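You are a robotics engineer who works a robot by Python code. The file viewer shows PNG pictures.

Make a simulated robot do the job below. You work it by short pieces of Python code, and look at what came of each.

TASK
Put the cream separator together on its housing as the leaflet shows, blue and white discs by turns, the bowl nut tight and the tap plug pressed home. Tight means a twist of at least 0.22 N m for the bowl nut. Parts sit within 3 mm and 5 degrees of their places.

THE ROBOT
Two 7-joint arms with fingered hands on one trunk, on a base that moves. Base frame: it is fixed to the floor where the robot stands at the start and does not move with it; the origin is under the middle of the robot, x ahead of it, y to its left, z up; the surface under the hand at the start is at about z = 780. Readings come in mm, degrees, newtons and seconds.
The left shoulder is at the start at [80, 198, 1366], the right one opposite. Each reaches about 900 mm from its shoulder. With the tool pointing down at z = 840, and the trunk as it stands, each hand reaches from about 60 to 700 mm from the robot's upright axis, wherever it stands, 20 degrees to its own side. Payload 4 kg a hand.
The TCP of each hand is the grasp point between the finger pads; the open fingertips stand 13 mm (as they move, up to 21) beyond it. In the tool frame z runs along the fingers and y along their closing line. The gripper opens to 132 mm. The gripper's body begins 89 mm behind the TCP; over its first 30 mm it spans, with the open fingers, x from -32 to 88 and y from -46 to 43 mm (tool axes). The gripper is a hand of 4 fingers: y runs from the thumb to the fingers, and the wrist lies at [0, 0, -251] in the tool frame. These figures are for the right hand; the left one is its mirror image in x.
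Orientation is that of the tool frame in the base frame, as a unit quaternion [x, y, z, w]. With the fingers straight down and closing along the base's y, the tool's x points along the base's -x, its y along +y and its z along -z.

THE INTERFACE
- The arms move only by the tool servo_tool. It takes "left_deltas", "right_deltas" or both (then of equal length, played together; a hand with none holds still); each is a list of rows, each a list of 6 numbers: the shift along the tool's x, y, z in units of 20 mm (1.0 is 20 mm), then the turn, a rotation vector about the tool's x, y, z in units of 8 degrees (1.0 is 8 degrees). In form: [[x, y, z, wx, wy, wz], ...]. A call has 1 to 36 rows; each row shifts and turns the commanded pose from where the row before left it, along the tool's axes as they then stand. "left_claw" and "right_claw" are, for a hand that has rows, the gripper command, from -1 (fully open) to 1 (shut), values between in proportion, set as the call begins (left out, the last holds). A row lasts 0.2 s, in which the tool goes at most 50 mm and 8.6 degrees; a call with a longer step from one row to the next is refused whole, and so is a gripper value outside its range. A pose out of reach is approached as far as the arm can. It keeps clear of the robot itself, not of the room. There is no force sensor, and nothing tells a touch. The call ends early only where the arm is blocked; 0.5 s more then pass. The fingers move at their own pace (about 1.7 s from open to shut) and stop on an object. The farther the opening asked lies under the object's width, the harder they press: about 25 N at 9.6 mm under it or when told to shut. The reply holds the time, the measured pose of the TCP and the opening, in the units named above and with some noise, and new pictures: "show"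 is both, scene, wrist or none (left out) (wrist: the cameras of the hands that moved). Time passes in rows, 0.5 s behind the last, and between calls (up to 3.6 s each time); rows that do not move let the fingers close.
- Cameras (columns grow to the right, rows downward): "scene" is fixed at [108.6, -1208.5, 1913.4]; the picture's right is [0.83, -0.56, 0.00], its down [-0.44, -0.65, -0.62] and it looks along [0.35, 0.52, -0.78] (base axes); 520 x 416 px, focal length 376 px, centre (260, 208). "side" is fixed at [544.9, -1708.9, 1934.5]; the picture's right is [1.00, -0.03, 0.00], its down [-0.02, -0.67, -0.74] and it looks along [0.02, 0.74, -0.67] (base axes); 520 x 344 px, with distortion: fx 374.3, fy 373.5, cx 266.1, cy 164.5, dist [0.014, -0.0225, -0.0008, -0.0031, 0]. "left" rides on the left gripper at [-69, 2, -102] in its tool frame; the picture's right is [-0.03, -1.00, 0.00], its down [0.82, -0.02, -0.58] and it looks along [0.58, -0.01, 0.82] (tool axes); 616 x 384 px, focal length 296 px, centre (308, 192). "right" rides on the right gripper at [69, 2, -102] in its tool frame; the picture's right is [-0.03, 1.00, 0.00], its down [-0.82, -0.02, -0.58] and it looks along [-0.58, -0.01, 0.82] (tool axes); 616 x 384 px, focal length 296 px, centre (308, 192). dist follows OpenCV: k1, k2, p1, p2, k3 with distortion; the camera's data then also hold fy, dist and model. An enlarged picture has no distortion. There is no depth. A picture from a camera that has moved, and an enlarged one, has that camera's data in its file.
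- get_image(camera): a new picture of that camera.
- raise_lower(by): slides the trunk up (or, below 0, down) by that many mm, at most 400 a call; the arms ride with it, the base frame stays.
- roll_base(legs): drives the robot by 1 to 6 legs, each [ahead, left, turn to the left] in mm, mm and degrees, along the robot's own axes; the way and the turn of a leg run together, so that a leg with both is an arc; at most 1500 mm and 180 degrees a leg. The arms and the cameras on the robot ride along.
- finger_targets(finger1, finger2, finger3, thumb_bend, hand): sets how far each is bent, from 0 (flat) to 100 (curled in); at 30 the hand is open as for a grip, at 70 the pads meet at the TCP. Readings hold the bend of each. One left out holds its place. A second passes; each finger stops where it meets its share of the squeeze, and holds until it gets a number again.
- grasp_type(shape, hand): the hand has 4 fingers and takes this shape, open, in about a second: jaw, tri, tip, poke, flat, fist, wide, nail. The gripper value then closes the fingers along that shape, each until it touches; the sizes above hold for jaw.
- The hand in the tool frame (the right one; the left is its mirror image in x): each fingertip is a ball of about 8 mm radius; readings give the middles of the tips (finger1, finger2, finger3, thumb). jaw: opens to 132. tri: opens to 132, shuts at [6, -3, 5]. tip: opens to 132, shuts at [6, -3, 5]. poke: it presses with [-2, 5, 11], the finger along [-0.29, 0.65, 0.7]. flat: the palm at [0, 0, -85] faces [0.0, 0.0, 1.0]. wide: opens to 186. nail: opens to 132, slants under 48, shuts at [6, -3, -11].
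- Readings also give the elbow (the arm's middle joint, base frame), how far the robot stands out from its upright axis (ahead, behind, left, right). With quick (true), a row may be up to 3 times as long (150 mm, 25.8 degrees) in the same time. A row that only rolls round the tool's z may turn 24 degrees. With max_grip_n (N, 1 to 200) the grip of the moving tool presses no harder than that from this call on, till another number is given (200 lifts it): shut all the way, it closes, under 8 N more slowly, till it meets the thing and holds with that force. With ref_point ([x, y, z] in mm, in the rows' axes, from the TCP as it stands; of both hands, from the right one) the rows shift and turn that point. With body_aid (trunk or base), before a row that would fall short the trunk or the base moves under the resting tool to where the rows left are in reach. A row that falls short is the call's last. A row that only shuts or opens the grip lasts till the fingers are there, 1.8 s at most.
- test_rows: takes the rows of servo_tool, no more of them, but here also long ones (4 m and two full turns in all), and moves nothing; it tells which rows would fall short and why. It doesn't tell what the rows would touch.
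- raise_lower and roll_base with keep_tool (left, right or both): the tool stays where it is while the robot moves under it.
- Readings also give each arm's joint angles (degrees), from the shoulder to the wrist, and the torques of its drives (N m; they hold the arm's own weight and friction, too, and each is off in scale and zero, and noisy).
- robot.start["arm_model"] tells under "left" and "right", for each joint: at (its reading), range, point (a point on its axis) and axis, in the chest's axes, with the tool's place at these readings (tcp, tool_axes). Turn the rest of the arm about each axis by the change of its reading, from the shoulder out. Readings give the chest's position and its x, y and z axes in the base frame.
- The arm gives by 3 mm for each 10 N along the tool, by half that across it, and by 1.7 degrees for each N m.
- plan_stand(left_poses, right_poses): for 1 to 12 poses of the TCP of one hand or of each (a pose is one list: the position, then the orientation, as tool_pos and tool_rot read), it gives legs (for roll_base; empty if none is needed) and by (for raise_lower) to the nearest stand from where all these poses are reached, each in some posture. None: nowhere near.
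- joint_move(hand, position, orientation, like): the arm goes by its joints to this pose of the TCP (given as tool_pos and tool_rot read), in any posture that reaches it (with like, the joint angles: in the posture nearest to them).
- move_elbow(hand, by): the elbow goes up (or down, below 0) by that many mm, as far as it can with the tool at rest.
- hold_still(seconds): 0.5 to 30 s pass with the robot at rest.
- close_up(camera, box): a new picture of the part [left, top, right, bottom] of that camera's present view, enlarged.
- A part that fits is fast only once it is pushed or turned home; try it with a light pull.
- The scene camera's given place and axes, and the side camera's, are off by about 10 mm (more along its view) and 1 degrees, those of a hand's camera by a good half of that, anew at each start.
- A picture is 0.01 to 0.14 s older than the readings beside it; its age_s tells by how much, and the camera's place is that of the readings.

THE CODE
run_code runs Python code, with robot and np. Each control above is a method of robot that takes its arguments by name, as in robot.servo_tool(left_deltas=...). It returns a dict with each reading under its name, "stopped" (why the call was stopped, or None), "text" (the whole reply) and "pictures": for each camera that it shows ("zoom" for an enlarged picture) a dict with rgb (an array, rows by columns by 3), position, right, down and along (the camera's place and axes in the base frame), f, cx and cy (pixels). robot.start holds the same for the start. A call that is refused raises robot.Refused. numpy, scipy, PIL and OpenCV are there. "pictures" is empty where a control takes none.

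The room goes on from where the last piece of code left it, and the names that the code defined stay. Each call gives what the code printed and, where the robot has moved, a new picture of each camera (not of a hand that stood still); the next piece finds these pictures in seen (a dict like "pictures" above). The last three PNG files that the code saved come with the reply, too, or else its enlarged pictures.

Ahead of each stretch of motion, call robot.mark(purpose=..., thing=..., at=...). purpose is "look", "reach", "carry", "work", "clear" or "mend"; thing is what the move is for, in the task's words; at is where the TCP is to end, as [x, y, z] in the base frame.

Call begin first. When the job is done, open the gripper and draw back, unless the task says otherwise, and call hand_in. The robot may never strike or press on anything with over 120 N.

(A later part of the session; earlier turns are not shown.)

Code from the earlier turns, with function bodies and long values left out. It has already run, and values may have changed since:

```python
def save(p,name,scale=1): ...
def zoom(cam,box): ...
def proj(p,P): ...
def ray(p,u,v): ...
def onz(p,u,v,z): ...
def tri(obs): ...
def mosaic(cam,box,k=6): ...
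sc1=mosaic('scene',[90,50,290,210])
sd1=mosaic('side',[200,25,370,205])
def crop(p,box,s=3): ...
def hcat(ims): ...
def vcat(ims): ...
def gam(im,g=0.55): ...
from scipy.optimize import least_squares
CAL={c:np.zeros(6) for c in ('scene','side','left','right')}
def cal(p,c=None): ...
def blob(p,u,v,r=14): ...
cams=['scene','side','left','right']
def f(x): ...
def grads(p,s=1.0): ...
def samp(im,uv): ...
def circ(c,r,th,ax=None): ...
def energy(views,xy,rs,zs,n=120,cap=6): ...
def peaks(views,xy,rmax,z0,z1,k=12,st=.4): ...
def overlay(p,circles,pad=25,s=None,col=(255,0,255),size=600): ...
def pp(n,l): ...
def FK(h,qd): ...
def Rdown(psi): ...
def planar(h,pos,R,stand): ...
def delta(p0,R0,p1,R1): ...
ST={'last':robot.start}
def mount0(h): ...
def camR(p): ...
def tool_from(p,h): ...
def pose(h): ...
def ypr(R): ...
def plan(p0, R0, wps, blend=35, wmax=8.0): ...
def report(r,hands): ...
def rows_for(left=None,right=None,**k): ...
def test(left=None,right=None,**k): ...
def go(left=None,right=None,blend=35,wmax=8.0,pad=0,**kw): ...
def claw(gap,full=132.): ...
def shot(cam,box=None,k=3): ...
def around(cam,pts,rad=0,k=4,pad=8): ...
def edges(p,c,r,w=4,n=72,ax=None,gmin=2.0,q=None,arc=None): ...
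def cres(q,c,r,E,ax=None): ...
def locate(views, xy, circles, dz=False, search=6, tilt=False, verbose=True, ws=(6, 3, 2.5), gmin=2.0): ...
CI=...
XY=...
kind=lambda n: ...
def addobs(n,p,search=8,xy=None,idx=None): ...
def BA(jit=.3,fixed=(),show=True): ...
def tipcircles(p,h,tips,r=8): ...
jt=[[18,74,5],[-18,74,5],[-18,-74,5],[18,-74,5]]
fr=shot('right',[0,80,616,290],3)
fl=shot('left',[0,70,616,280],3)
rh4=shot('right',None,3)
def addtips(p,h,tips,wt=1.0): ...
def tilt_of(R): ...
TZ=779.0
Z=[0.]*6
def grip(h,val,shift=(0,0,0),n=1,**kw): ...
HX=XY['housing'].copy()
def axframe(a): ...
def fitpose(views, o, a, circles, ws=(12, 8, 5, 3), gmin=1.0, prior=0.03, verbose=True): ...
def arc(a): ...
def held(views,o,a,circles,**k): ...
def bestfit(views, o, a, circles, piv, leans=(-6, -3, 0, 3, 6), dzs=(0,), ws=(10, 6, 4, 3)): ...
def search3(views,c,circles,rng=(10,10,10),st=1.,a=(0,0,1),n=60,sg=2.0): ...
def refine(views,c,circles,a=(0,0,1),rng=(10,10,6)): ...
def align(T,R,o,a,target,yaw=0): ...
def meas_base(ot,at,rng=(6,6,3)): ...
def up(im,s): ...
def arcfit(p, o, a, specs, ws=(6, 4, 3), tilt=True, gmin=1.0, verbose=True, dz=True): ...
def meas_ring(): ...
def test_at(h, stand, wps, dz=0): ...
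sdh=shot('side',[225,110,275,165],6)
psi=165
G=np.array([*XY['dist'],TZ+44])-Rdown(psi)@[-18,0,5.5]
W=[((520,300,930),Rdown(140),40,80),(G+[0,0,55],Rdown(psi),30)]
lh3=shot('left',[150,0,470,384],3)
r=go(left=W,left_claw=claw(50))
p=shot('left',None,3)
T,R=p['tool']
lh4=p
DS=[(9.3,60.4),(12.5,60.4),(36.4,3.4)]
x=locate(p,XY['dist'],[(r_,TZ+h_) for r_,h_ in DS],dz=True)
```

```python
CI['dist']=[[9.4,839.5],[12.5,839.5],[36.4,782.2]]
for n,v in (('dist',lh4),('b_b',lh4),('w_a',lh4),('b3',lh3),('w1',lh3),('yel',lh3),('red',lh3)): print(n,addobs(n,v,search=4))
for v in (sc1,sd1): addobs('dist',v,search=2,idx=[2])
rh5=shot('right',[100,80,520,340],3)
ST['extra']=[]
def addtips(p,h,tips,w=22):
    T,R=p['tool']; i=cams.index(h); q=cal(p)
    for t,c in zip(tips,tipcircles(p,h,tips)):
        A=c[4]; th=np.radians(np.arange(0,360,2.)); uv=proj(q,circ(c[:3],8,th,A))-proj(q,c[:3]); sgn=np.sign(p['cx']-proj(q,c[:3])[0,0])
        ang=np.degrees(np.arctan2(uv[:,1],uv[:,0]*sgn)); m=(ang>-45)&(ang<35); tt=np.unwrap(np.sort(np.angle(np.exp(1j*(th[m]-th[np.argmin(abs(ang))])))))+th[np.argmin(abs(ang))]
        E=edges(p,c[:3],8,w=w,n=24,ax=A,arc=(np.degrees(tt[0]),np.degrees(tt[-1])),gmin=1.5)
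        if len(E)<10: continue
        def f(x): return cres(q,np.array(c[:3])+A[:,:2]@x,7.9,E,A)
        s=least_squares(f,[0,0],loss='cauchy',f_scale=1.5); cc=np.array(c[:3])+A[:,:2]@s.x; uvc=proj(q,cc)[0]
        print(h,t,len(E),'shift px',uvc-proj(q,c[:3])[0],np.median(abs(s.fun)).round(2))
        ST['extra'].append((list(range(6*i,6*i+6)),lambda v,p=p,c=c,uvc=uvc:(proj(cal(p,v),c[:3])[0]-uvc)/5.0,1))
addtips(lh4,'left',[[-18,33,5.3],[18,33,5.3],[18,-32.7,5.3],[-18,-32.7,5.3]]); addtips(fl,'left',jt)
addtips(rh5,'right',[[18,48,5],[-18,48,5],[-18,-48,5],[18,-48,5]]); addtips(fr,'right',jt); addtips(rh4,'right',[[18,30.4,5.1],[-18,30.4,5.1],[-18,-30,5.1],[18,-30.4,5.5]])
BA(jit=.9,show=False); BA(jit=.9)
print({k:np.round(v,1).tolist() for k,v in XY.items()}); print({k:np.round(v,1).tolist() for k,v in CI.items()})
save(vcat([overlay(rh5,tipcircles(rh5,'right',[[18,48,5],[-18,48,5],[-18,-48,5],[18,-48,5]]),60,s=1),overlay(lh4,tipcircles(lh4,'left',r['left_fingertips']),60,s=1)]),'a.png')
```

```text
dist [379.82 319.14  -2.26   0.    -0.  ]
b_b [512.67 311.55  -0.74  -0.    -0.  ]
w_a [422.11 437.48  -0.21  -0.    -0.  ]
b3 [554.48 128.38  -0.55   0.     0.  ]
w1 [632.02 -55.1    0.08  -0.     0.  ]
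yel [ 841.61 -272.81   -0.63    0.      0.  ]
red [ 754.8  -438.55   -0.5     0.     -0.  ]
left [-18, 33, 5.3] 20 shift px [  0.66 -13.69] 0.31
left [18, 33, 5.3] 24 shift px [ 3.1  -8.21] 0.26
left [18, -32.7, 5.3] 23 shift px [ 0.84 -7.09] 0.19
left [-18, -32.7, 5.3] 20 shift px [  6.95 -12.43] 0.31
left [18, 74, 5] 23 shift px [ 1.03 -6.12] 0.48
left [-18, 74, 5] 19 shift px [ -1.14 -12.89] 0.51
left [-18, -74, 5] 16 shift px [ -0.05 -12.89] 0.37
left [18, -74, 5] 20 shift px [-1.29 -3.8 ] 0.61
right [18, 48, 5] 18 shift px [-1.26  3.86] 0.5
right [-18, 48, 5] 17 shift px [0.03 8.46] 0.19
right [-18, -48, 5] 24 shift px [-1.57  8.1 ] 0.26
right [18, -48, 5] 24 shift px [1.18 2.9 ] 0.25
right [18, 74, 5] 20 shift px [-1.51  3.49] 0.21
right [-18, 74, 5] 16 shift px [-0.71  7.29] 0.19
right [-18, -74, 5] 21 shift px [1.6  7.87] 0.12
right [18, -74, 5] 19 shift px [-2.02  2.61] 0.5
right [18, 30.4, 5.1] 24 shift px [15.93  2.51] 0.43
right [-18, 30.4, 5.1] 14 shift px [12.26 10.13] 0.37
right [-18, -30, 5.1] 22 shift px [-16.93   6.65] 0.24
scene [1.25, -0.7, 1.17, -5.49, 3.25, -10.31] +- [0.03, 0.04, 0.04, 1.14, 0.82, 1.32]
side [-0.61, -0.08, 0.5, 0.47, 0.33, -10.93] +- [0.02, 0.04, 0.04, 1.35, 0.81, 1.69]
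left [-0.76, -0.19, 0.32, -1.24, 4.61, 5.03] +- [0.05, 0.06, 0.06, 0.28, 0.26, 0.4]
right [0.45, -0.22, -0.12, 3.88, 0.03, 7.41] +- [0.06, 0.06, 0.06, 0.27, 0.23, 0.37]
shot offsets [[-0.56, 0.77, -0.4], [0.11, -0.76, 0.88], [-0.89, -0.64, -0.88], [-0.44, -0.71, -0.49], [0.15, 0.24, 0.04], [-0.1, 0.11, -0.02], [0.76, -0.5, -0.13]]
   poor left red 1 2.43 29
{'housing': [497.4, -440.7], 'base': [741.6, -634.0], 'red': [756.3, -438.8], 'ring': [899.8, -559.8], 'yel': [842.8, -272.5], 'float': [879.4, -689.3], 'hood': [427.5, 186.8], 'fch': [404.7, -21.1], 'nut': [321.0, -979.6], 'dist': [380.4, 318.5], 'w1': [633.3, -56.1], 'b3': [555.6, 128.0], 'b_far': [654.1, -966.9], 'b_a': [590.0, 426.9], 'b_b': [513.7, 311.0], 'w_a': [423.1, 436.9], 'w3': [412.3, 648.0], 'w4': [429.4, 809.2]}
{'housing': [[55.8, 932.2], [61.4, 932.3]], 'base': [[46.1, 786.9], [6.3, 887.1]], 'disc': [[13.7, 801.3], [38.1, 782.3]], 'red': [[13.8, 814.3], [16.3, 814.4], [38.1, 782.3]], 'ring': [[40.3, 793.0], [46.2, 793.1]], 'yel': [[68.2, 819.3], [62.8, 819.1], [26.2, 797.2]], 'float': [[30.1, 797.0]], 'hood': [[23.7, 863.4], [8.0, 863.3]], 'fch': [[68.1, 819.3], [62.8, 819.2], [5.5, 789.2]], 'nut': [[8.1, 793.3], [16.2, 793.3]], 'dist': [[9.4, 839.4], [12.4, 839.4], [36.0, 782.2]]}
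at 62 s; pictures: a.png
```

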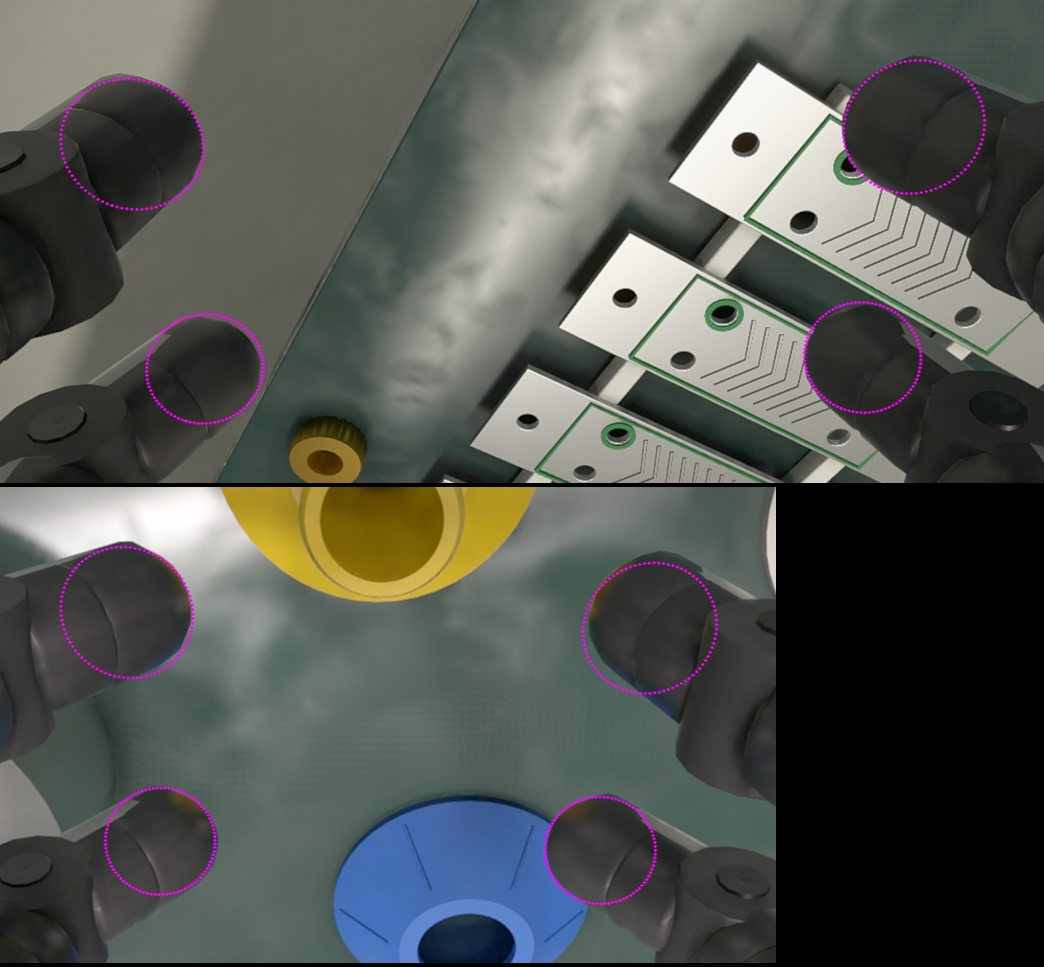

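```python
ST['extra']=ST['extra'][:-3]; BA(jit=.9,show=False); HX=XY['housing'].copy(); print(CAL['right'],CAL['left'],HX)
x=locate(lh4,XY['dist'],CI['dist'],dz=True)
G=np.array([x[0],x[1],TZ+44+x[2]])-Rdown(psi)@[-18,0,5.5]
r=go(left=[(G,Rdown(psi),15)])
def squeeze(h,val=1.0,n=None,tmax=4,**kw):
    r=robot.servo_tool(**{h+'_deltas':[Z],h+'_claw':val},**kw); g=r[h+'_finger_gap']; print('  t',r['t'],'gap',g,r[h+'_fingertips'])
    report(r,[h]); return r
r=squeeze('left',max_grip_n=20)
p=shot('left',[170,0,450,260],4); T,R=p['tool']
DC=[(9.4,60.4),(12.4,60.4),(36,3.2)]
ot,at=held([p],[x[0],x[1],TZ+x[2]],[0,0,1],DC,ws=(12,8,4,3))
save(overlay(p,ST['geo']+tipcircles(p,'left',r['left_fingertips']),30,size=600),'a.png')
```

```text
[ 0.45 -0.22 -0.12  3.99  0.08  7.21] [-0.76 -0.19  0.32 -1.24  4.62  4.99] [ 497.36 -440.6 ]
  fit [380.38, 318.81, -0.18, -0.0, -0.0] n 137 med px 0.22
left t 64.1 pos [397.96 315.32 830.14] yaw/tx/ty [165.35, 0.28, -0.03] read [398.4, 313.4, 828.6] gap 49.8 q [60, -29, 21, 100, 144, 112, -21] cz 1425.2
  t 65.6 gap 18.3 [[-18.6, 22.7, 5.4], [17.4, 9.9, 6.1], [18.4, -13.7, 4.2], [-18.4, -20.9, 5.5]]
left t 65.6 pos [398.05 315.38 830.04] yaw/tx/ty [165.35, 0.27, -0.05] read [398.4, 313.4, 828.5] gap 18.3 q [60, -29, 21, 100, 144, 112, -21] cz 1425.2
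  origin [379.72 319.62 780.6 ] axis lean deg [ 0.1  -0.04] n 122 med 0.21
  in tool [-19.05   0.55  49.35] axis [ 0.39 -0.  ]
at 66 s; pictures: scene, left, side, a.png
```

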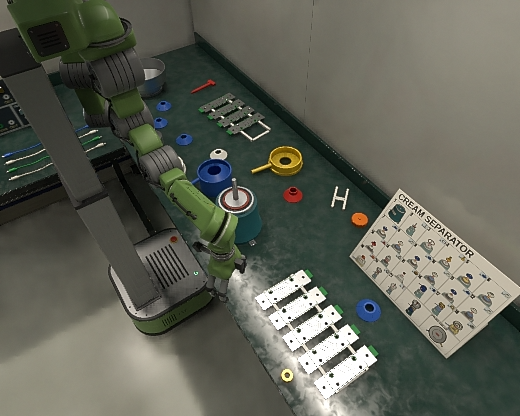

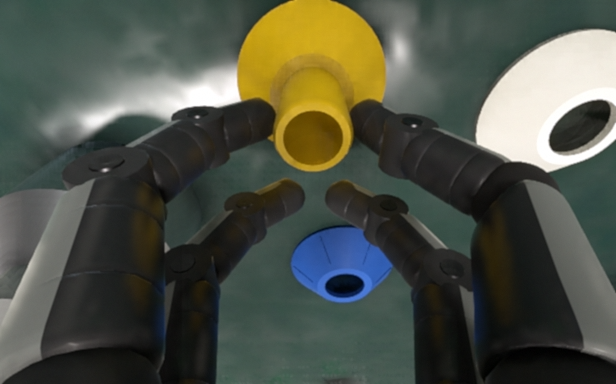

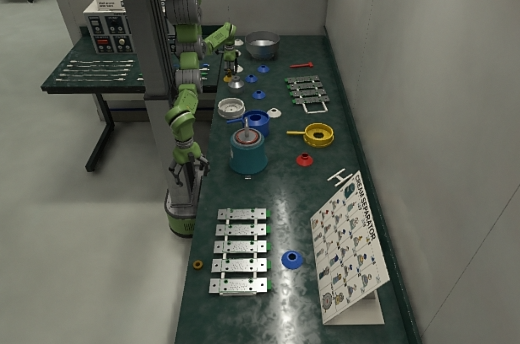

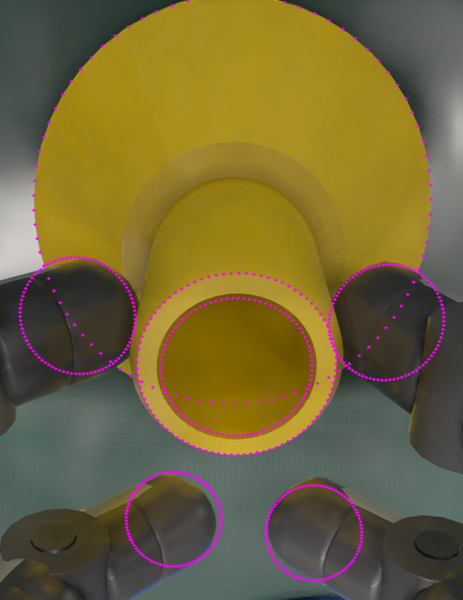

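```python
for i in range(2):
    r=robot.hold_still(seconds=.5); print(r['t'],r['left_finger_gap'],r['left_fingertips'],r['left_bend'])
p=shot('left',[170,0,450,260],4); T,R=p['tool']
ot,at=held([p],T+R@ot,R@at,DC,ws=(12,8,4,3))
save(overlay(p,ST['geo']+tipcircles(p,'left',r['left_fingertips']),30,size=600),'a.png')
```

```text
66.2 13.2 [[-18.4, 22.2, 6.0], [19.4, 6.4, 6.3], [18.1, -7.5, 5.8], [-19.0, -20.3, 6.1]] [61.0, 70.0, 70.0, 63.0]
66.7 13.1 [[-18.4, 20.2, 5.2], [18.0, 2.8, 5.1], [17.8, -7.2, 5.8], [-18.0, -16.7, 5.4]] [63.0, 72.0, 71.0, 64.0]
  origin [378.26 319.47 780.98] axis lean deg [ 0.05 -0.36] n 116 med 0.24
  in tool [-20.36   1.11  48.68] axis [0.44 0.33]
at 67 s; pictures: scene, left, side, a.png
```

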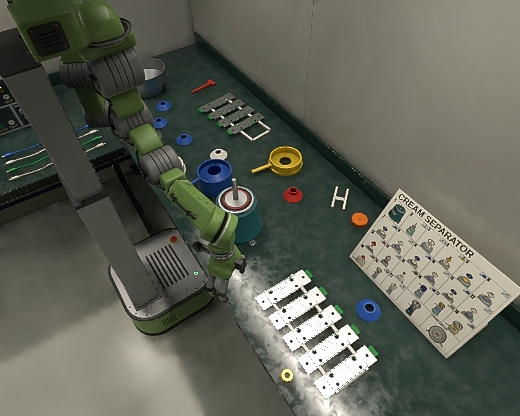

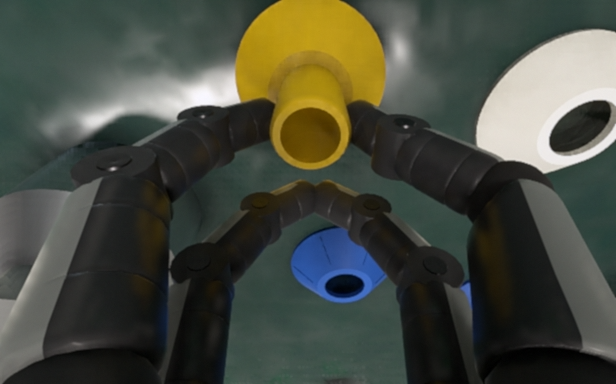

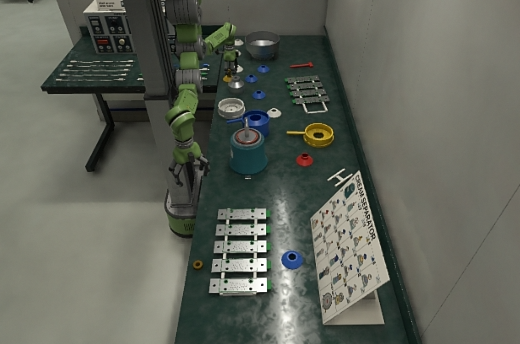

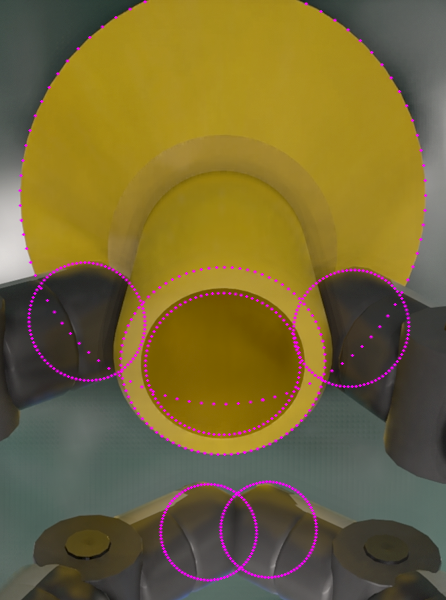

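```python
SH=np.array([279,110.])
def pol(rho,az,z): return np.array([SH[0]+rho*np.cos(np.radians(az)),SH[1]+rho*np.sin(np.radians(az)),z])
robot.mark(purpose='carry',thing='distributor',at=[float(HX[0]),float(HX[1]),984.])
T,R=pose('left')
r=go(left=[(T+[0,0,30],R,12,20),(T+[40,0,80],Rdown(160),25)]); print(r['left_finger_gap'],r['left_fingertips'])
p=shot('left',[170,0,450,260],4); T,R=p['tool']
ot,at=held([p],T+R@ot,R@at,DC,ws=(14,8,4,3))
save(overlay(p,ST['geo']+tipcircles(p,'left',r['left_fingertips']),30,size=500),'a.png')
```

```text
left t 68.4 pos [438.3  315.75 908.67] yaw/tx/ty [159.96, -0.34, -0.16] read [438.0, 314.5, 909.1] gap 12.7 q [52, -31, 33, 103, 131, 133, -31] cz 1425.2
12.7 [[-18.4, 19.1, 5.1], [18.0, 2.8, 5.1], [19.0, -6.5, 4.0], [-18.0, -16.7, 5.4]]
  origin [418.15 321.41 859.94] axis lean deg [0.53 0.06] n 112 med 0.31
  in tool [-20.65   1.36  48.84] axis [0.21 0.03]
at 68 s; pictures: scene, left, side, a.png
```

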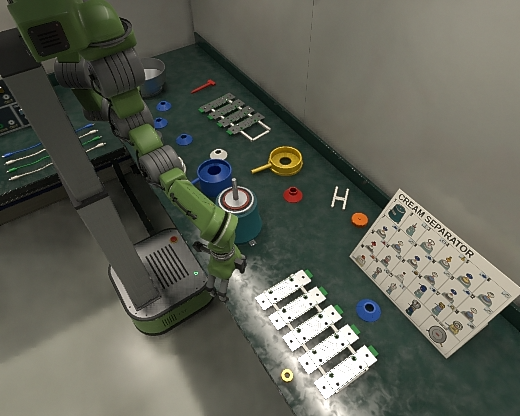

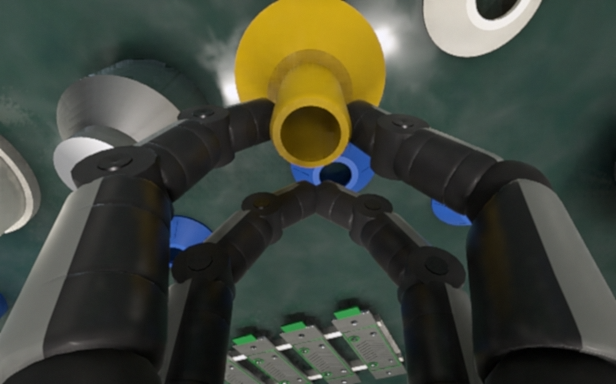

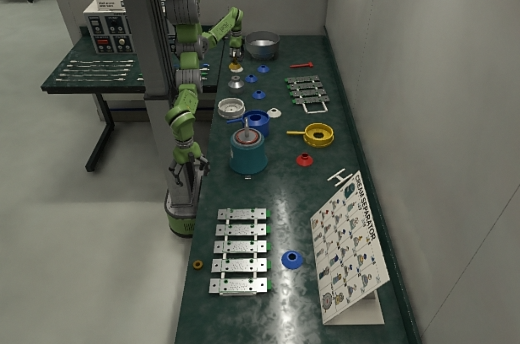

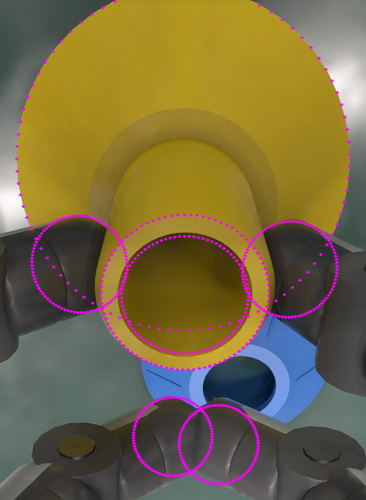

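```python
Rh=Rdown(90); top=np.array([*HX,1037.5])-Rh@ot
W=[(pol(370,22,945),Rdown(140),40,100),(pol(480,-35,1070),Rdown(110),42,100),(top+[25,70,3],Rdown(94),35,40),(top,Rh,20)]
if test(left=W): r=go(left=W,pad=1)
HC=CI['housing']+[(72.5,919)]
def meas(h,ot,at,circles,box=None,ws=(12,8,4,3),hc=None,k=4,extra=()):
    p=shot(h,box or [150,0,470,260],k); T,R=p['tool']
    o,a=fitpose([p],T+R@ot,R@at,circles,ws=ws); g=ST['geo']
    x=locate(p,HX,hc or HC,dz=True,search=5); g=g+ST['geo']; ST['geo']=g
    print('  in tool',R.T@(o-T),'rel. housing',o-x[:3]); return p,o,a,x,R.T@(o-T),R.T@a
p,o,a,x,ot,at=meas('left',ot,at,DC)
sv=shot('side',[220,85,280,165],6)
save(hcat([overlay(p,ST['geo'],30,size=700),overlay(sv,ST['geo'],30,size=600)]),'a.png')
```

```text
28 rows: every row is in reach
left t 75.2 pos [ 500.28 -462.59 1086.25] yaw/tx/ty [90.28, 0.19, -0.11] read [499.7, -463.2, 1086.1] gap 12.7 q [-69, 53, 16, 34, 134, 129, 23] cz 1432.5
  origin [ 499.26 -441.68 1037.43] axis lean deg [0.08 0.22] n 100 med 0.24
  fit [498.72, -440.97, 1.25, 0.0, 0.0] n 40 med px 0.61
  in tool [-21.01   1.09  48.77] rel. housing [   0.54   -0.71 1036.18]
at 75 s; pictures: scene, left, side, a.png
```

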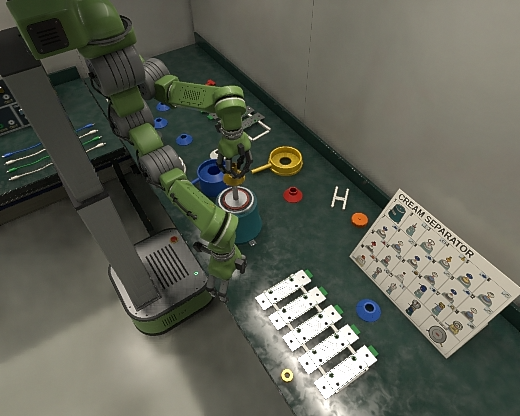

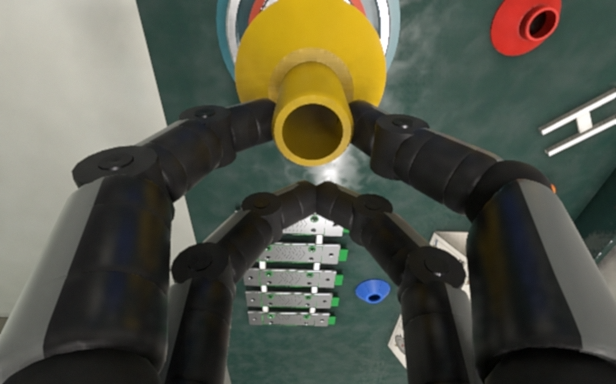

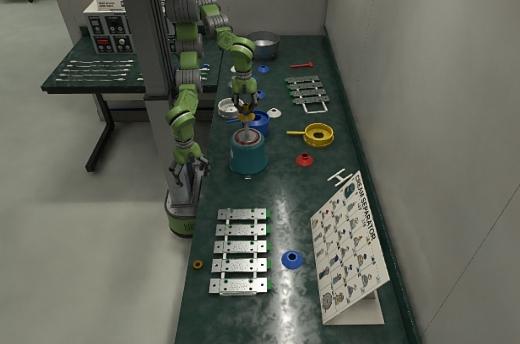

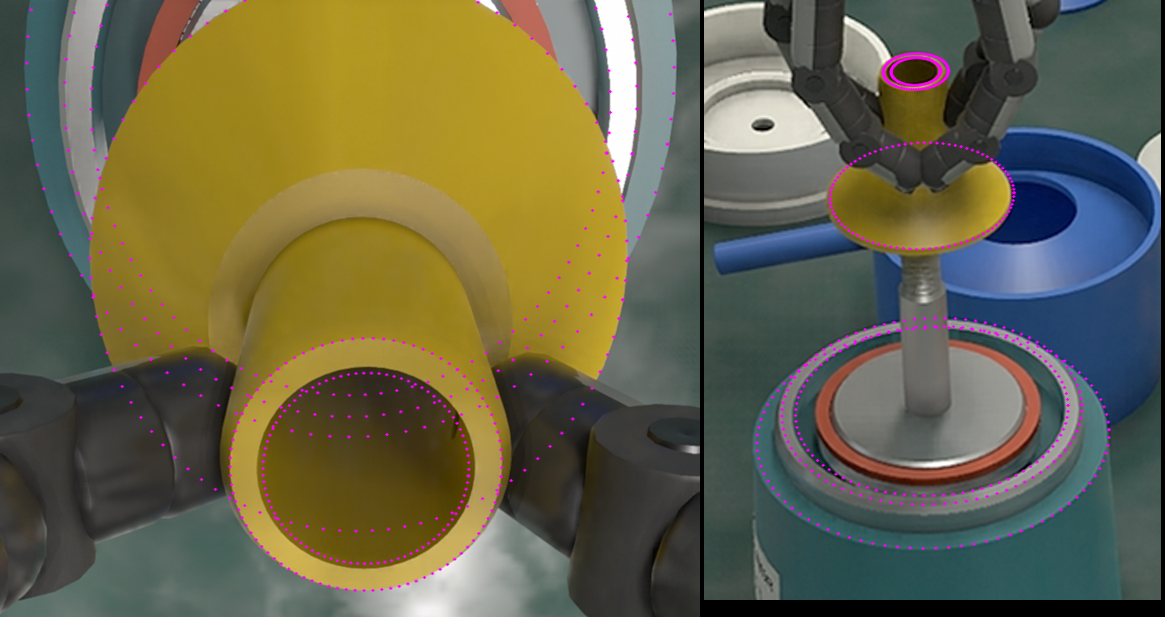

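```python
T,R=p['tool']; POST=np.array([.3,-.3])
T2,R2=align(T,R,o,a,[x[0]+POST[0],x[1]+POST[1],934.3+x[2]*.5]); 
W=[(T2+[0,0,92],R2,6,3),(T2+[0,0,12],R2,11,0),(T2+[0,0,-1.5],R2,5)]
if test(left=W): r=go(left=W,pad=1)
print(r['left_joint torques'])
p,o,a,x,ot,at=meas('left',ot,at,DC)
sv=shot('side',[220,100,280,165],6)
save(hcat([overlay(p,ST['geo'],30,size=600),overlay(sv,ST['geo'],30,size=500)]),'a.png')
```

```text
12 rows: every row is in reach
left t 78.2 pos [ 498.76 -462.36  984.45] yaw/tx/ty [89.96, 0.35, 0.13] read [497.3, -462.9, 983.8] gap 13.3 q [-70, 60, -1, 28, 146, 105, 36] cz 1427.4
[-1.23, 13.79, 7.98, 7.24, 0.2, 0.36, 0.23]
  origin [ 498.38 -440.95  936.53] axis lean deg [-0.08 -0.  ] n 107 med 0.22
  fit [499.04, -440.48, 0.55, 0.0, -0.0] n 57 med px 0.26
  in tool [-21.3    0.69  47.97] rel. housing [ -0.65  -0.47 935.98]
at 78 s; pictures: scene, left, side, a.png
```

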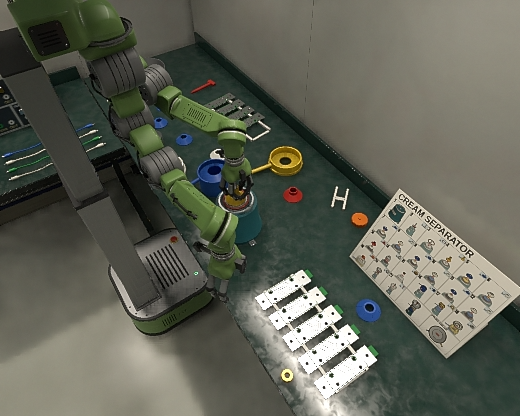

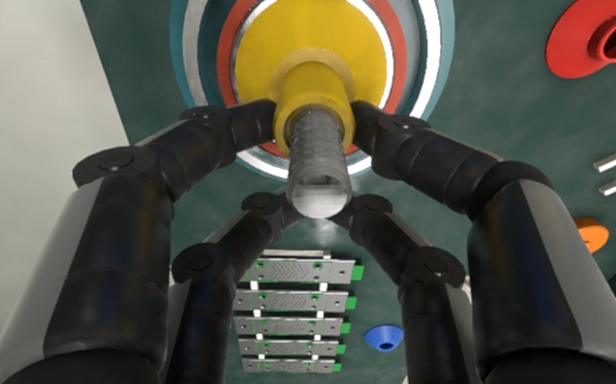

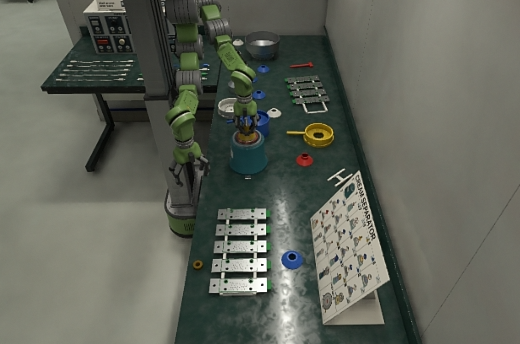

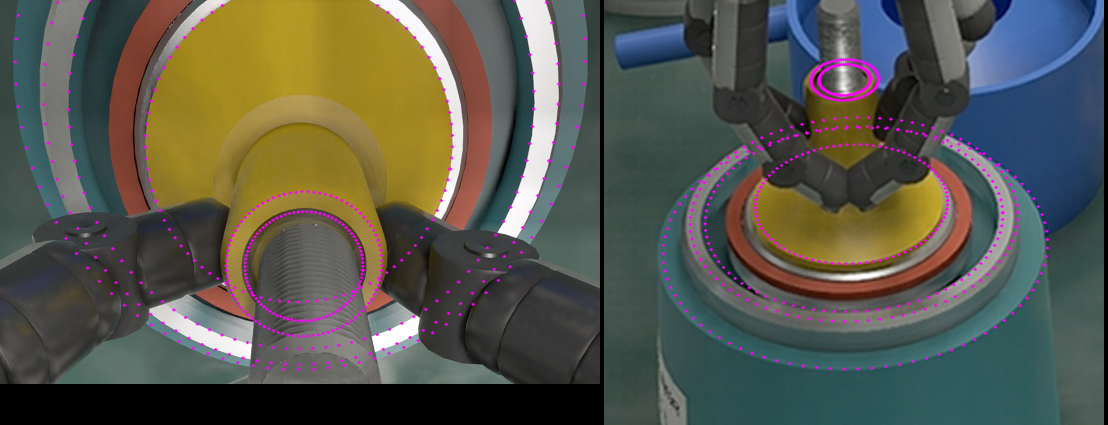

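```python
robot.mark(purpose='clear',thing='distributor',at=[498.,-462.,1055.])
r=robot.grasp_type(shape='nail',hand='left'); print(r['left_fingertips'])
p,o,a,x,ot,at=meas('left',ot,at,DC); pd=p; gd=ST['geo']
T,R=pose('left'); psi=135
G=np.array([*XY['b3'],TZ+15])
W=[(T+[0,0,72],R,25,25),(pol(470,-40,1040),Rdown(105),45,100),(pol(330,-5,900),Rdown(128),45,60),(G+[0,0,36],Rdown(psi),30)]
if test(left=W+[(G,Rdown(psi),10)]):
    robot.mark(purpose='reach',thing='first blue disc',at=[float(v) for v in G])
    r=go(left=W,left_claw=claw(76)); print(r['left_fingertips'],r['left_bend'])
p=shot('left',[100,0,520,260],3); T,R=p['tool']
x=locate(p,XY['b3'],CI['disc'],dz=True); print('disc in tool',R.T@(np.array([x[0],x[1],TZ+x[2]])-T))
tp=[T+R@np.array(t) for t in r['left_fingertips']]
sv=around('side',tp+[T+[0,0,50]],45,6); sc=around('scene',tp+[T+[0,0,50]],45,6)
save(overlay(p,ST['geo']+tipcircles(p,'left',r['left_fingertips']),60,size=900),'a.png'); save(gam(hcat([up(sv['rgb'],3),up(sc['rgb'],3)]),.6),'b.png')
```

```text
[[-18.3, 70.7, 7.5], [17.5, 67.9, 8.2], [18.3, -70.8, 7.1], [-18.3, -72.6, 5.9]]
  origin [ 497.34 -441.05  935.38] axis lean deg [-0.11  0.36] n 108 med 0.46
  fit [497.73, -440.77, -0.24, 0.0, -0.0] n 80 med px 0.29
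  in tool [-21.    -0.36  45.95] rel. housing [ -0.39  -0.27 935.62]
24 rows: every row is in reach
left t 84.6 pos [556.33 129.45 830.81] yaw/tx/ty [134.87, 0.02, 0.25] read [555.9, 129.0, 831.3] gap 75.9 q [4, -25, 28, 89, 144, 112, 5] cz 1427.9
[[-17.5, 46.3, 4.4], [18.5, 46.4, 4.8], [18.3, -45.5, 5.0], [-17.0, -46.2, 6.1]] [47.0, 47.0, 47.0, 48.0]
  fit [555.32, 128.48, -0.31, -0.0, -0.0] n 146 med px 0.5
disc in tool [ 0.12  1.57 52.11]
at 85 s; pictures: scene, left, side, a.png, b.png
```

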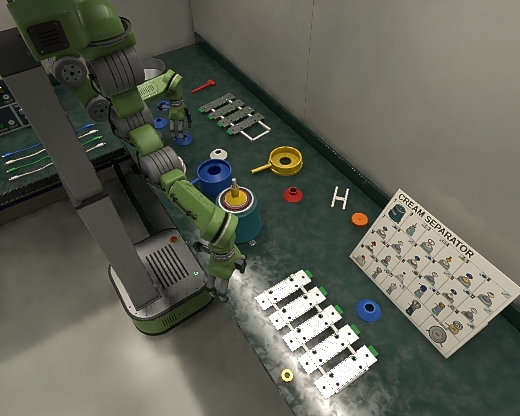

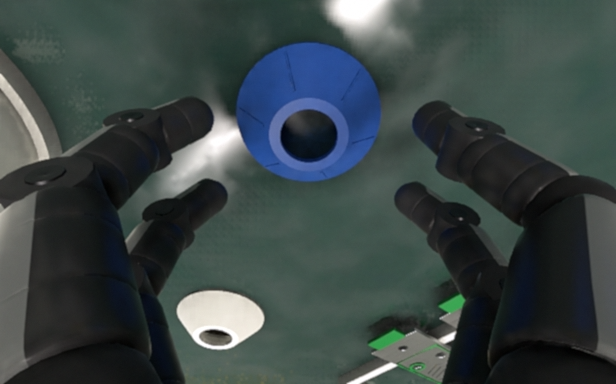

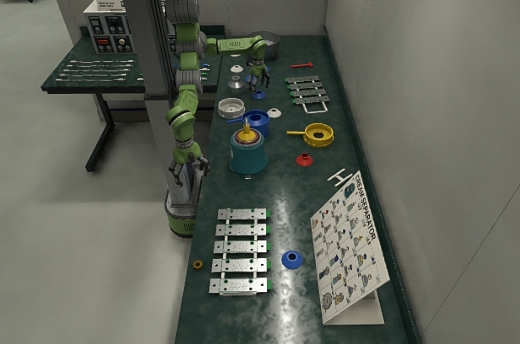

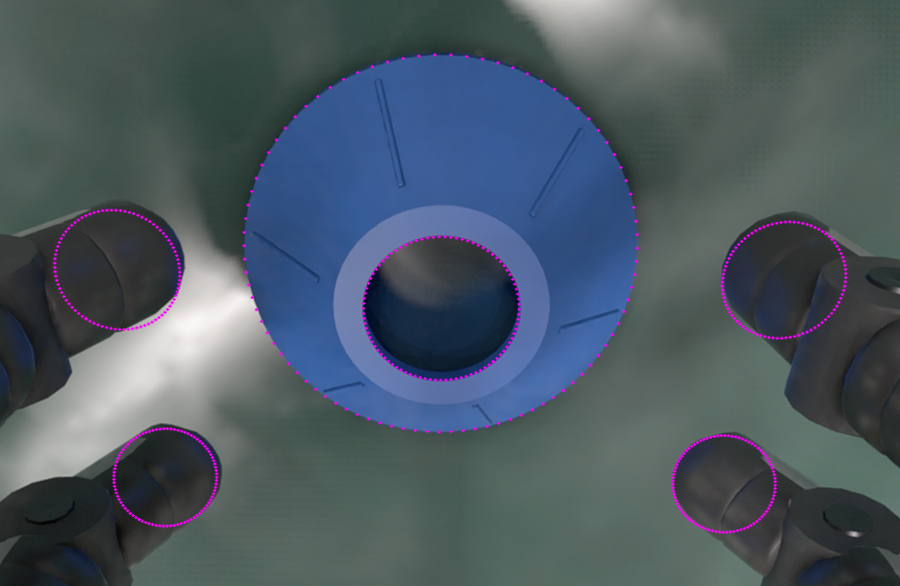

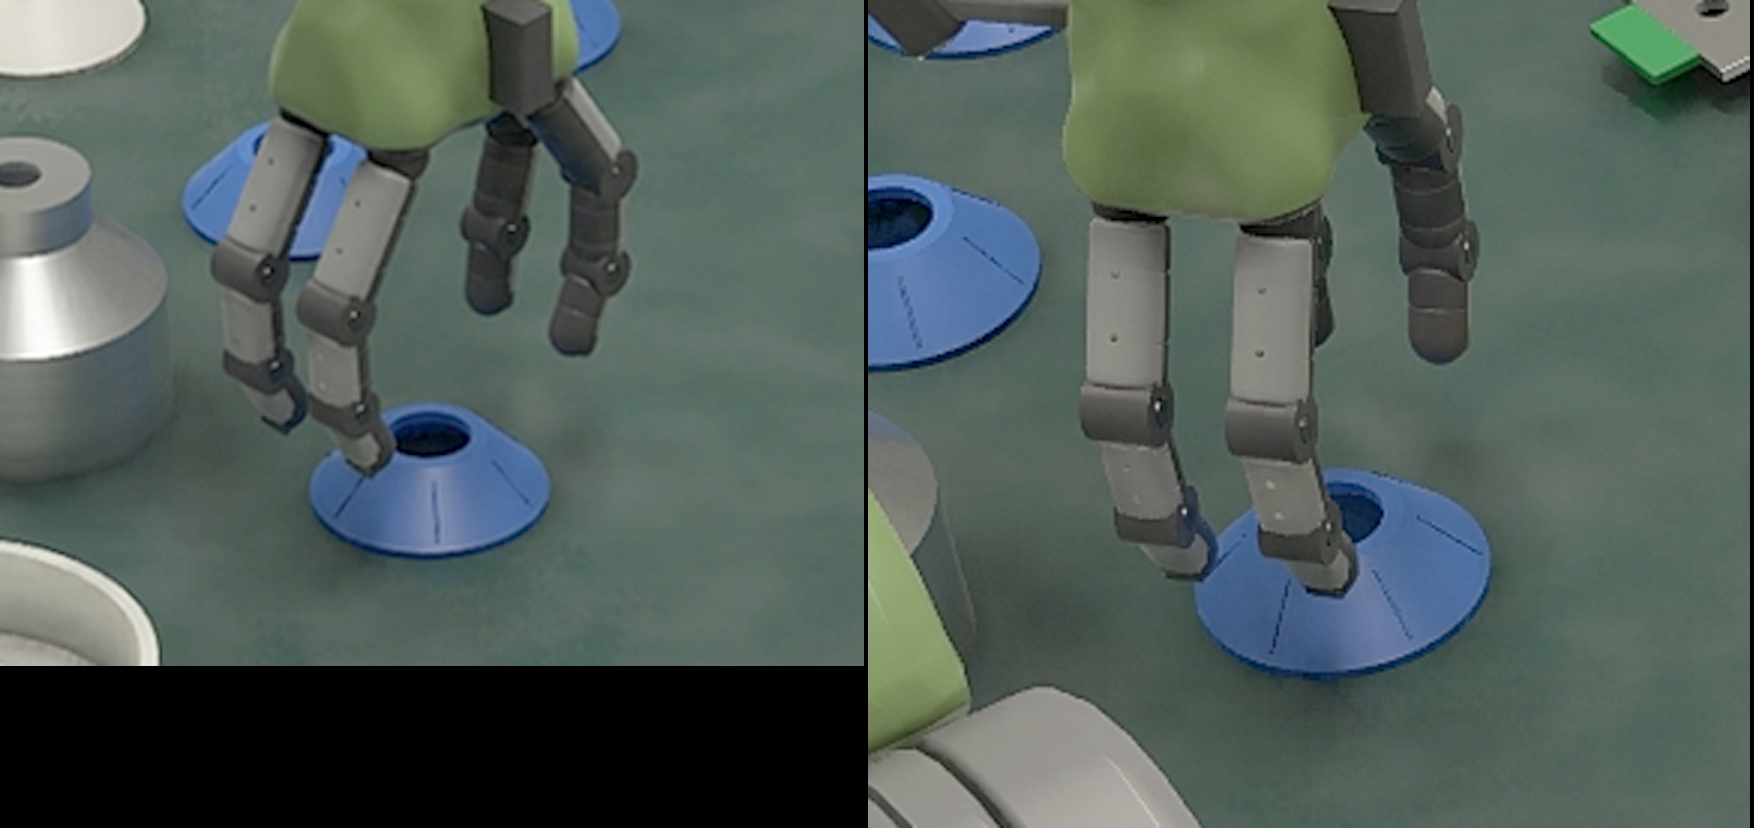

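```python
G=np.array([x[0],x[1],TZ+x[2]+12.0])
r=go(left=[(G+[0,0,8],Rdown(psi),12,0),(G,Rdown(psi),4)]); print(r['left_joint torques'],r['left_fingertips'])
DK=[(13.7,22.3),(38.1,3.3)]
def seedisc(h,o,a=(0,0,1),ws=(14,8,4,3)):
    p=shot(h,[150,0,470,260],4); T,R=p['tool']; o,a=fitpose([p],o,a,DK,ws=ws); print('  in tool',R.T@(o-T)); return p,o,a
p,o,a=seedisc('left',[x[0],x[1],TZ+x[2]])
r=squeeze('left',max_grip_n=25); print(r['left_joint torques'])
r=robot.hold_still(seconds=.5); print(r['left_finger_gap'],r['left_fingertips'],r['left_joint torques'])
p,o,a=seedisc('left',o,a); T,R=p['tool']
tp=[T+R@np.array(t) for t in r['left_fingertips']]
sv=around('side',tp,25,6); sc=around('scene',tp,25,6)
save(overlay(p,ST['geo']+tipcircles(p,'left',r['left_fingertips']),30,size=800),'a.png'); save(gam(hcat([up(sv['rgb'],4),up(sc['rgb'],4)]),.6),'b.png')
```

```text
left t 85.8 pos [557.16 128.22 795.01] yaw/tx/ty [134.87, 0.32, -0.39] read [556.1, 128.5, 795.3] gap 75.4 q [4, -22, 23, 84, 148, 103, 9] cz 1428.1
[-0.15, 1.92, 4.85, 7.72, 0.18, -0.02, 0.16] [[-17.5, 46.3, 4.4], [17.3, 45.3, 4.4], [18.3, -45.5, 5.0], [-17.0, -46.2, 6.1]]
  origin [555.41 127.18 779.49] axis lean deg [-0.41  0.19] n 110 med 0.4
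  in tool [-0.64  1.97 15.52]
  t 88.1 gap 32.6 [[-18.4, 22.2, -11.1], [17.3, 21.8, -11.2], [17.9, -23.6, -11.9], [-18.1, -25.4, -11.5]]
left t 88.1 pos [556.6  127.47 794.5 ] yaw/tx/ty [134.94, 0.2, -0.28] read [555.1, 128.1, 794.2] gap 32.6 q [4, -22, 23, 84, 148, 103, 9] cz 1428.5
[1.03, 2.72, 4.17, 6.23, -0.45, -0.06, 0.12]
31.2 [[-18.4, 22.2, -11.1], [17.3, 21.8, -11.2], [17.9, -23.6, -11.9], [-17.7, -24.1, -11.7]] [1.38, 2.31, 3.6, 6.61, -0.45, -0.12, 0.19]
  origin [556.63 128.7  779.71] axis lean deg [ 0.05 -0.59] n 103 med 0.46
  in tool [-0.95 -0.68 14.79]
at 89 s; pictures: scene, left, side, a.png, b.png
```

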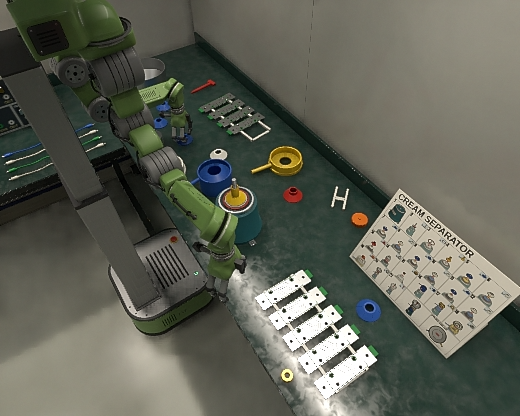

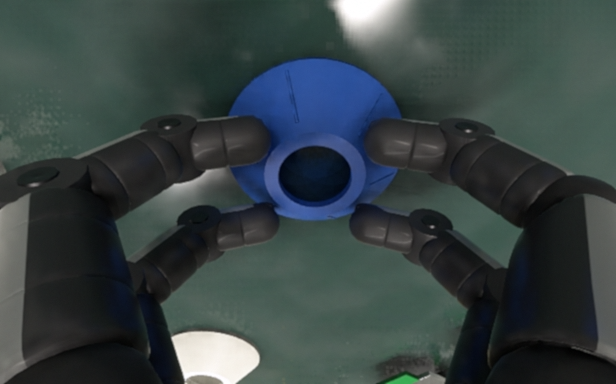

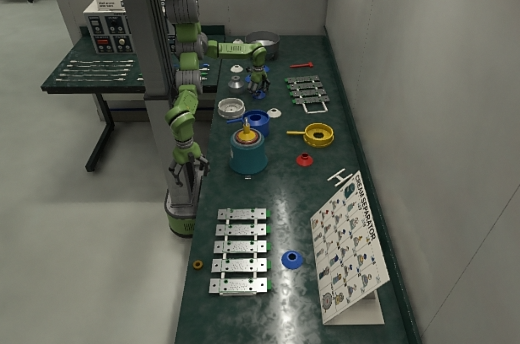

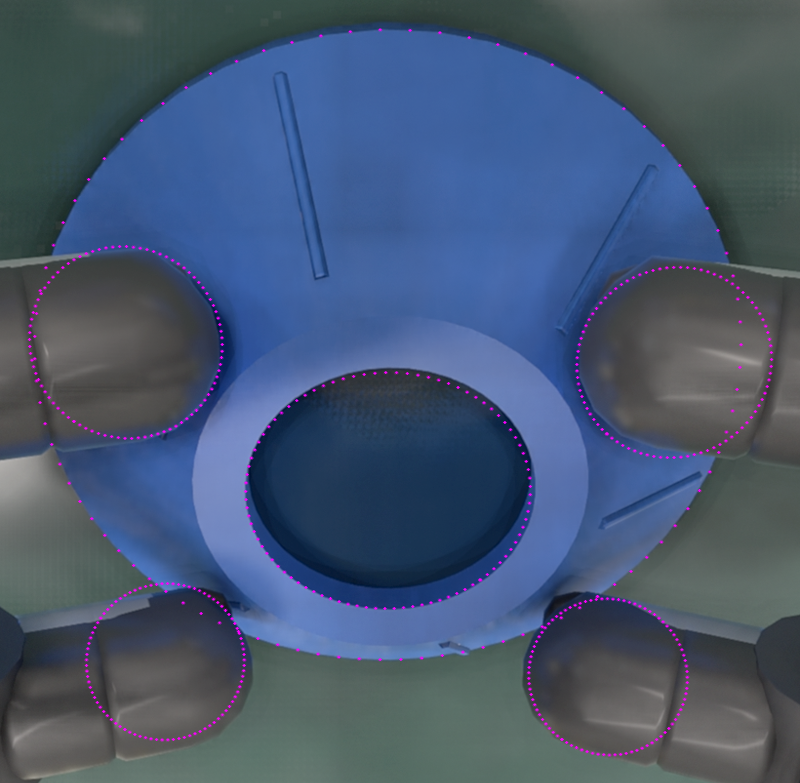

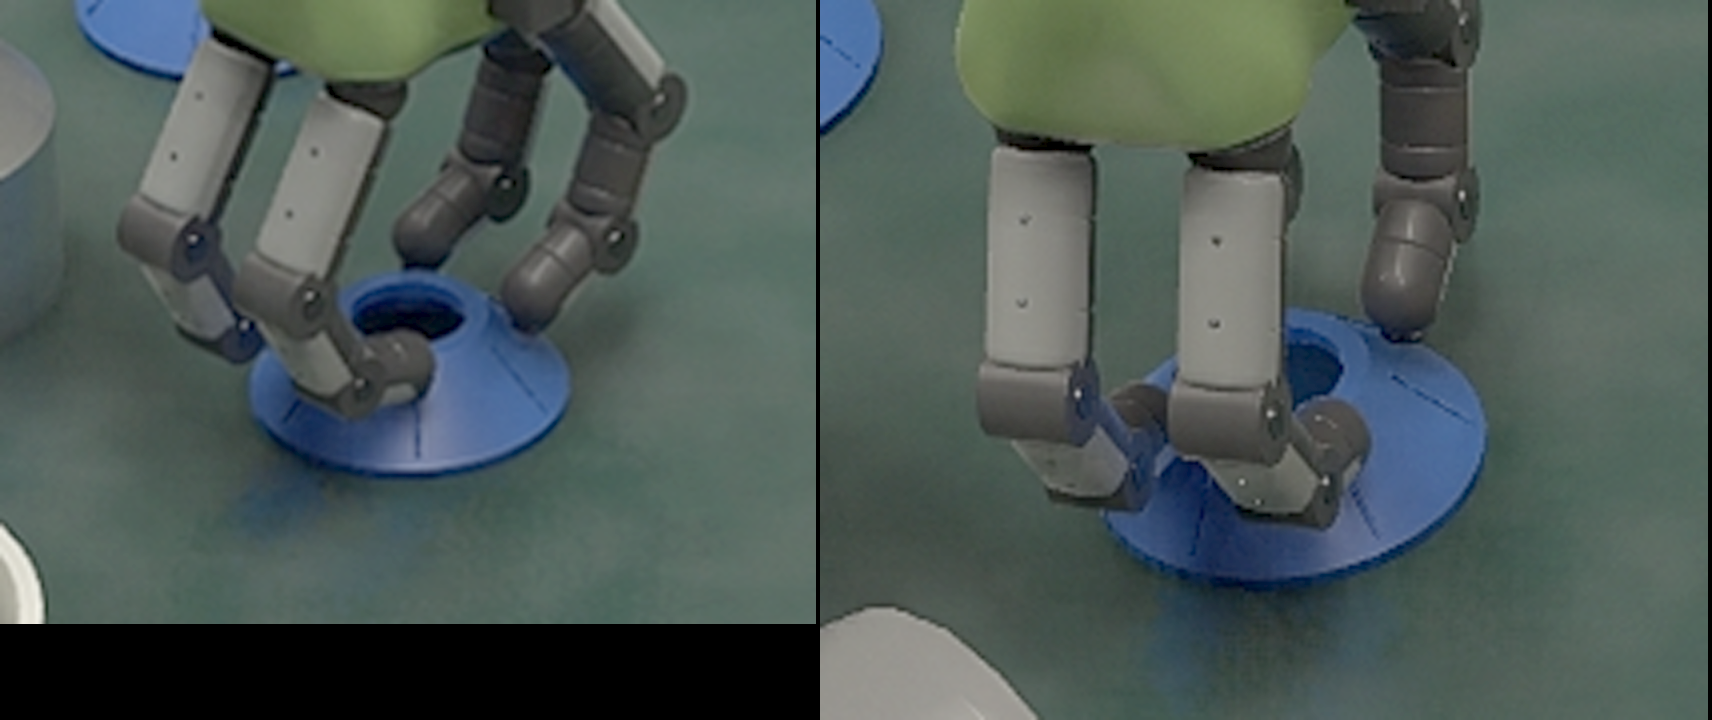

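```python
robot.mark(purpose='mend',thing='first blue disc',at=[float(v) for v in G])
r=squeeze('left',claw(58)); print(r['left_bend'],r['left_joint torques'])
p,o,a=seedisc('left',o,a); T,R=p['tool']
tp=[T+R@np.array(t) for t in r['left_fingertips']]
sv=around('side',tp,25,6); sc=around('scene',tp,25,6)
save(overlay(p,ST['geo']+tipcircles(p,'left',r['left_fingertips']),30,size=800),'a.png'); save(gam(hcat([up(sv['rgb'],4),up(sc['rgb'],4)]),.6),'b.png')
```

```text
t 90.3 gap 57.8 [[-18.1, 36.3, -3.7], [18.0, 37.0, -4.2], [18.5, -36.8, -4.4], [-17.7, -36.5, -3.5]]
left t 90.3 pos [557.06 128.13 792.5 ] yaw/tx/ty [134.87, 0.03, -0.32] read [556.0, 128.3, 791.7] gap 57.8 q [4, -22, 23, 84, 148, 102, 9] cz 1428.8
[54.0, 54.0, 54.0, 40.0] [0.69, 3.09, 5.7, 9.24, -0.2, 0.12, 0.27]
  origin [556.92 129.19 779.74] axis lean deg [-0.26  0.07] n 99 med 0.38
  in tool [-0.9  -0.7  12.75]
at 90 s; pictures: scene, left, side, a.png, b.png
```

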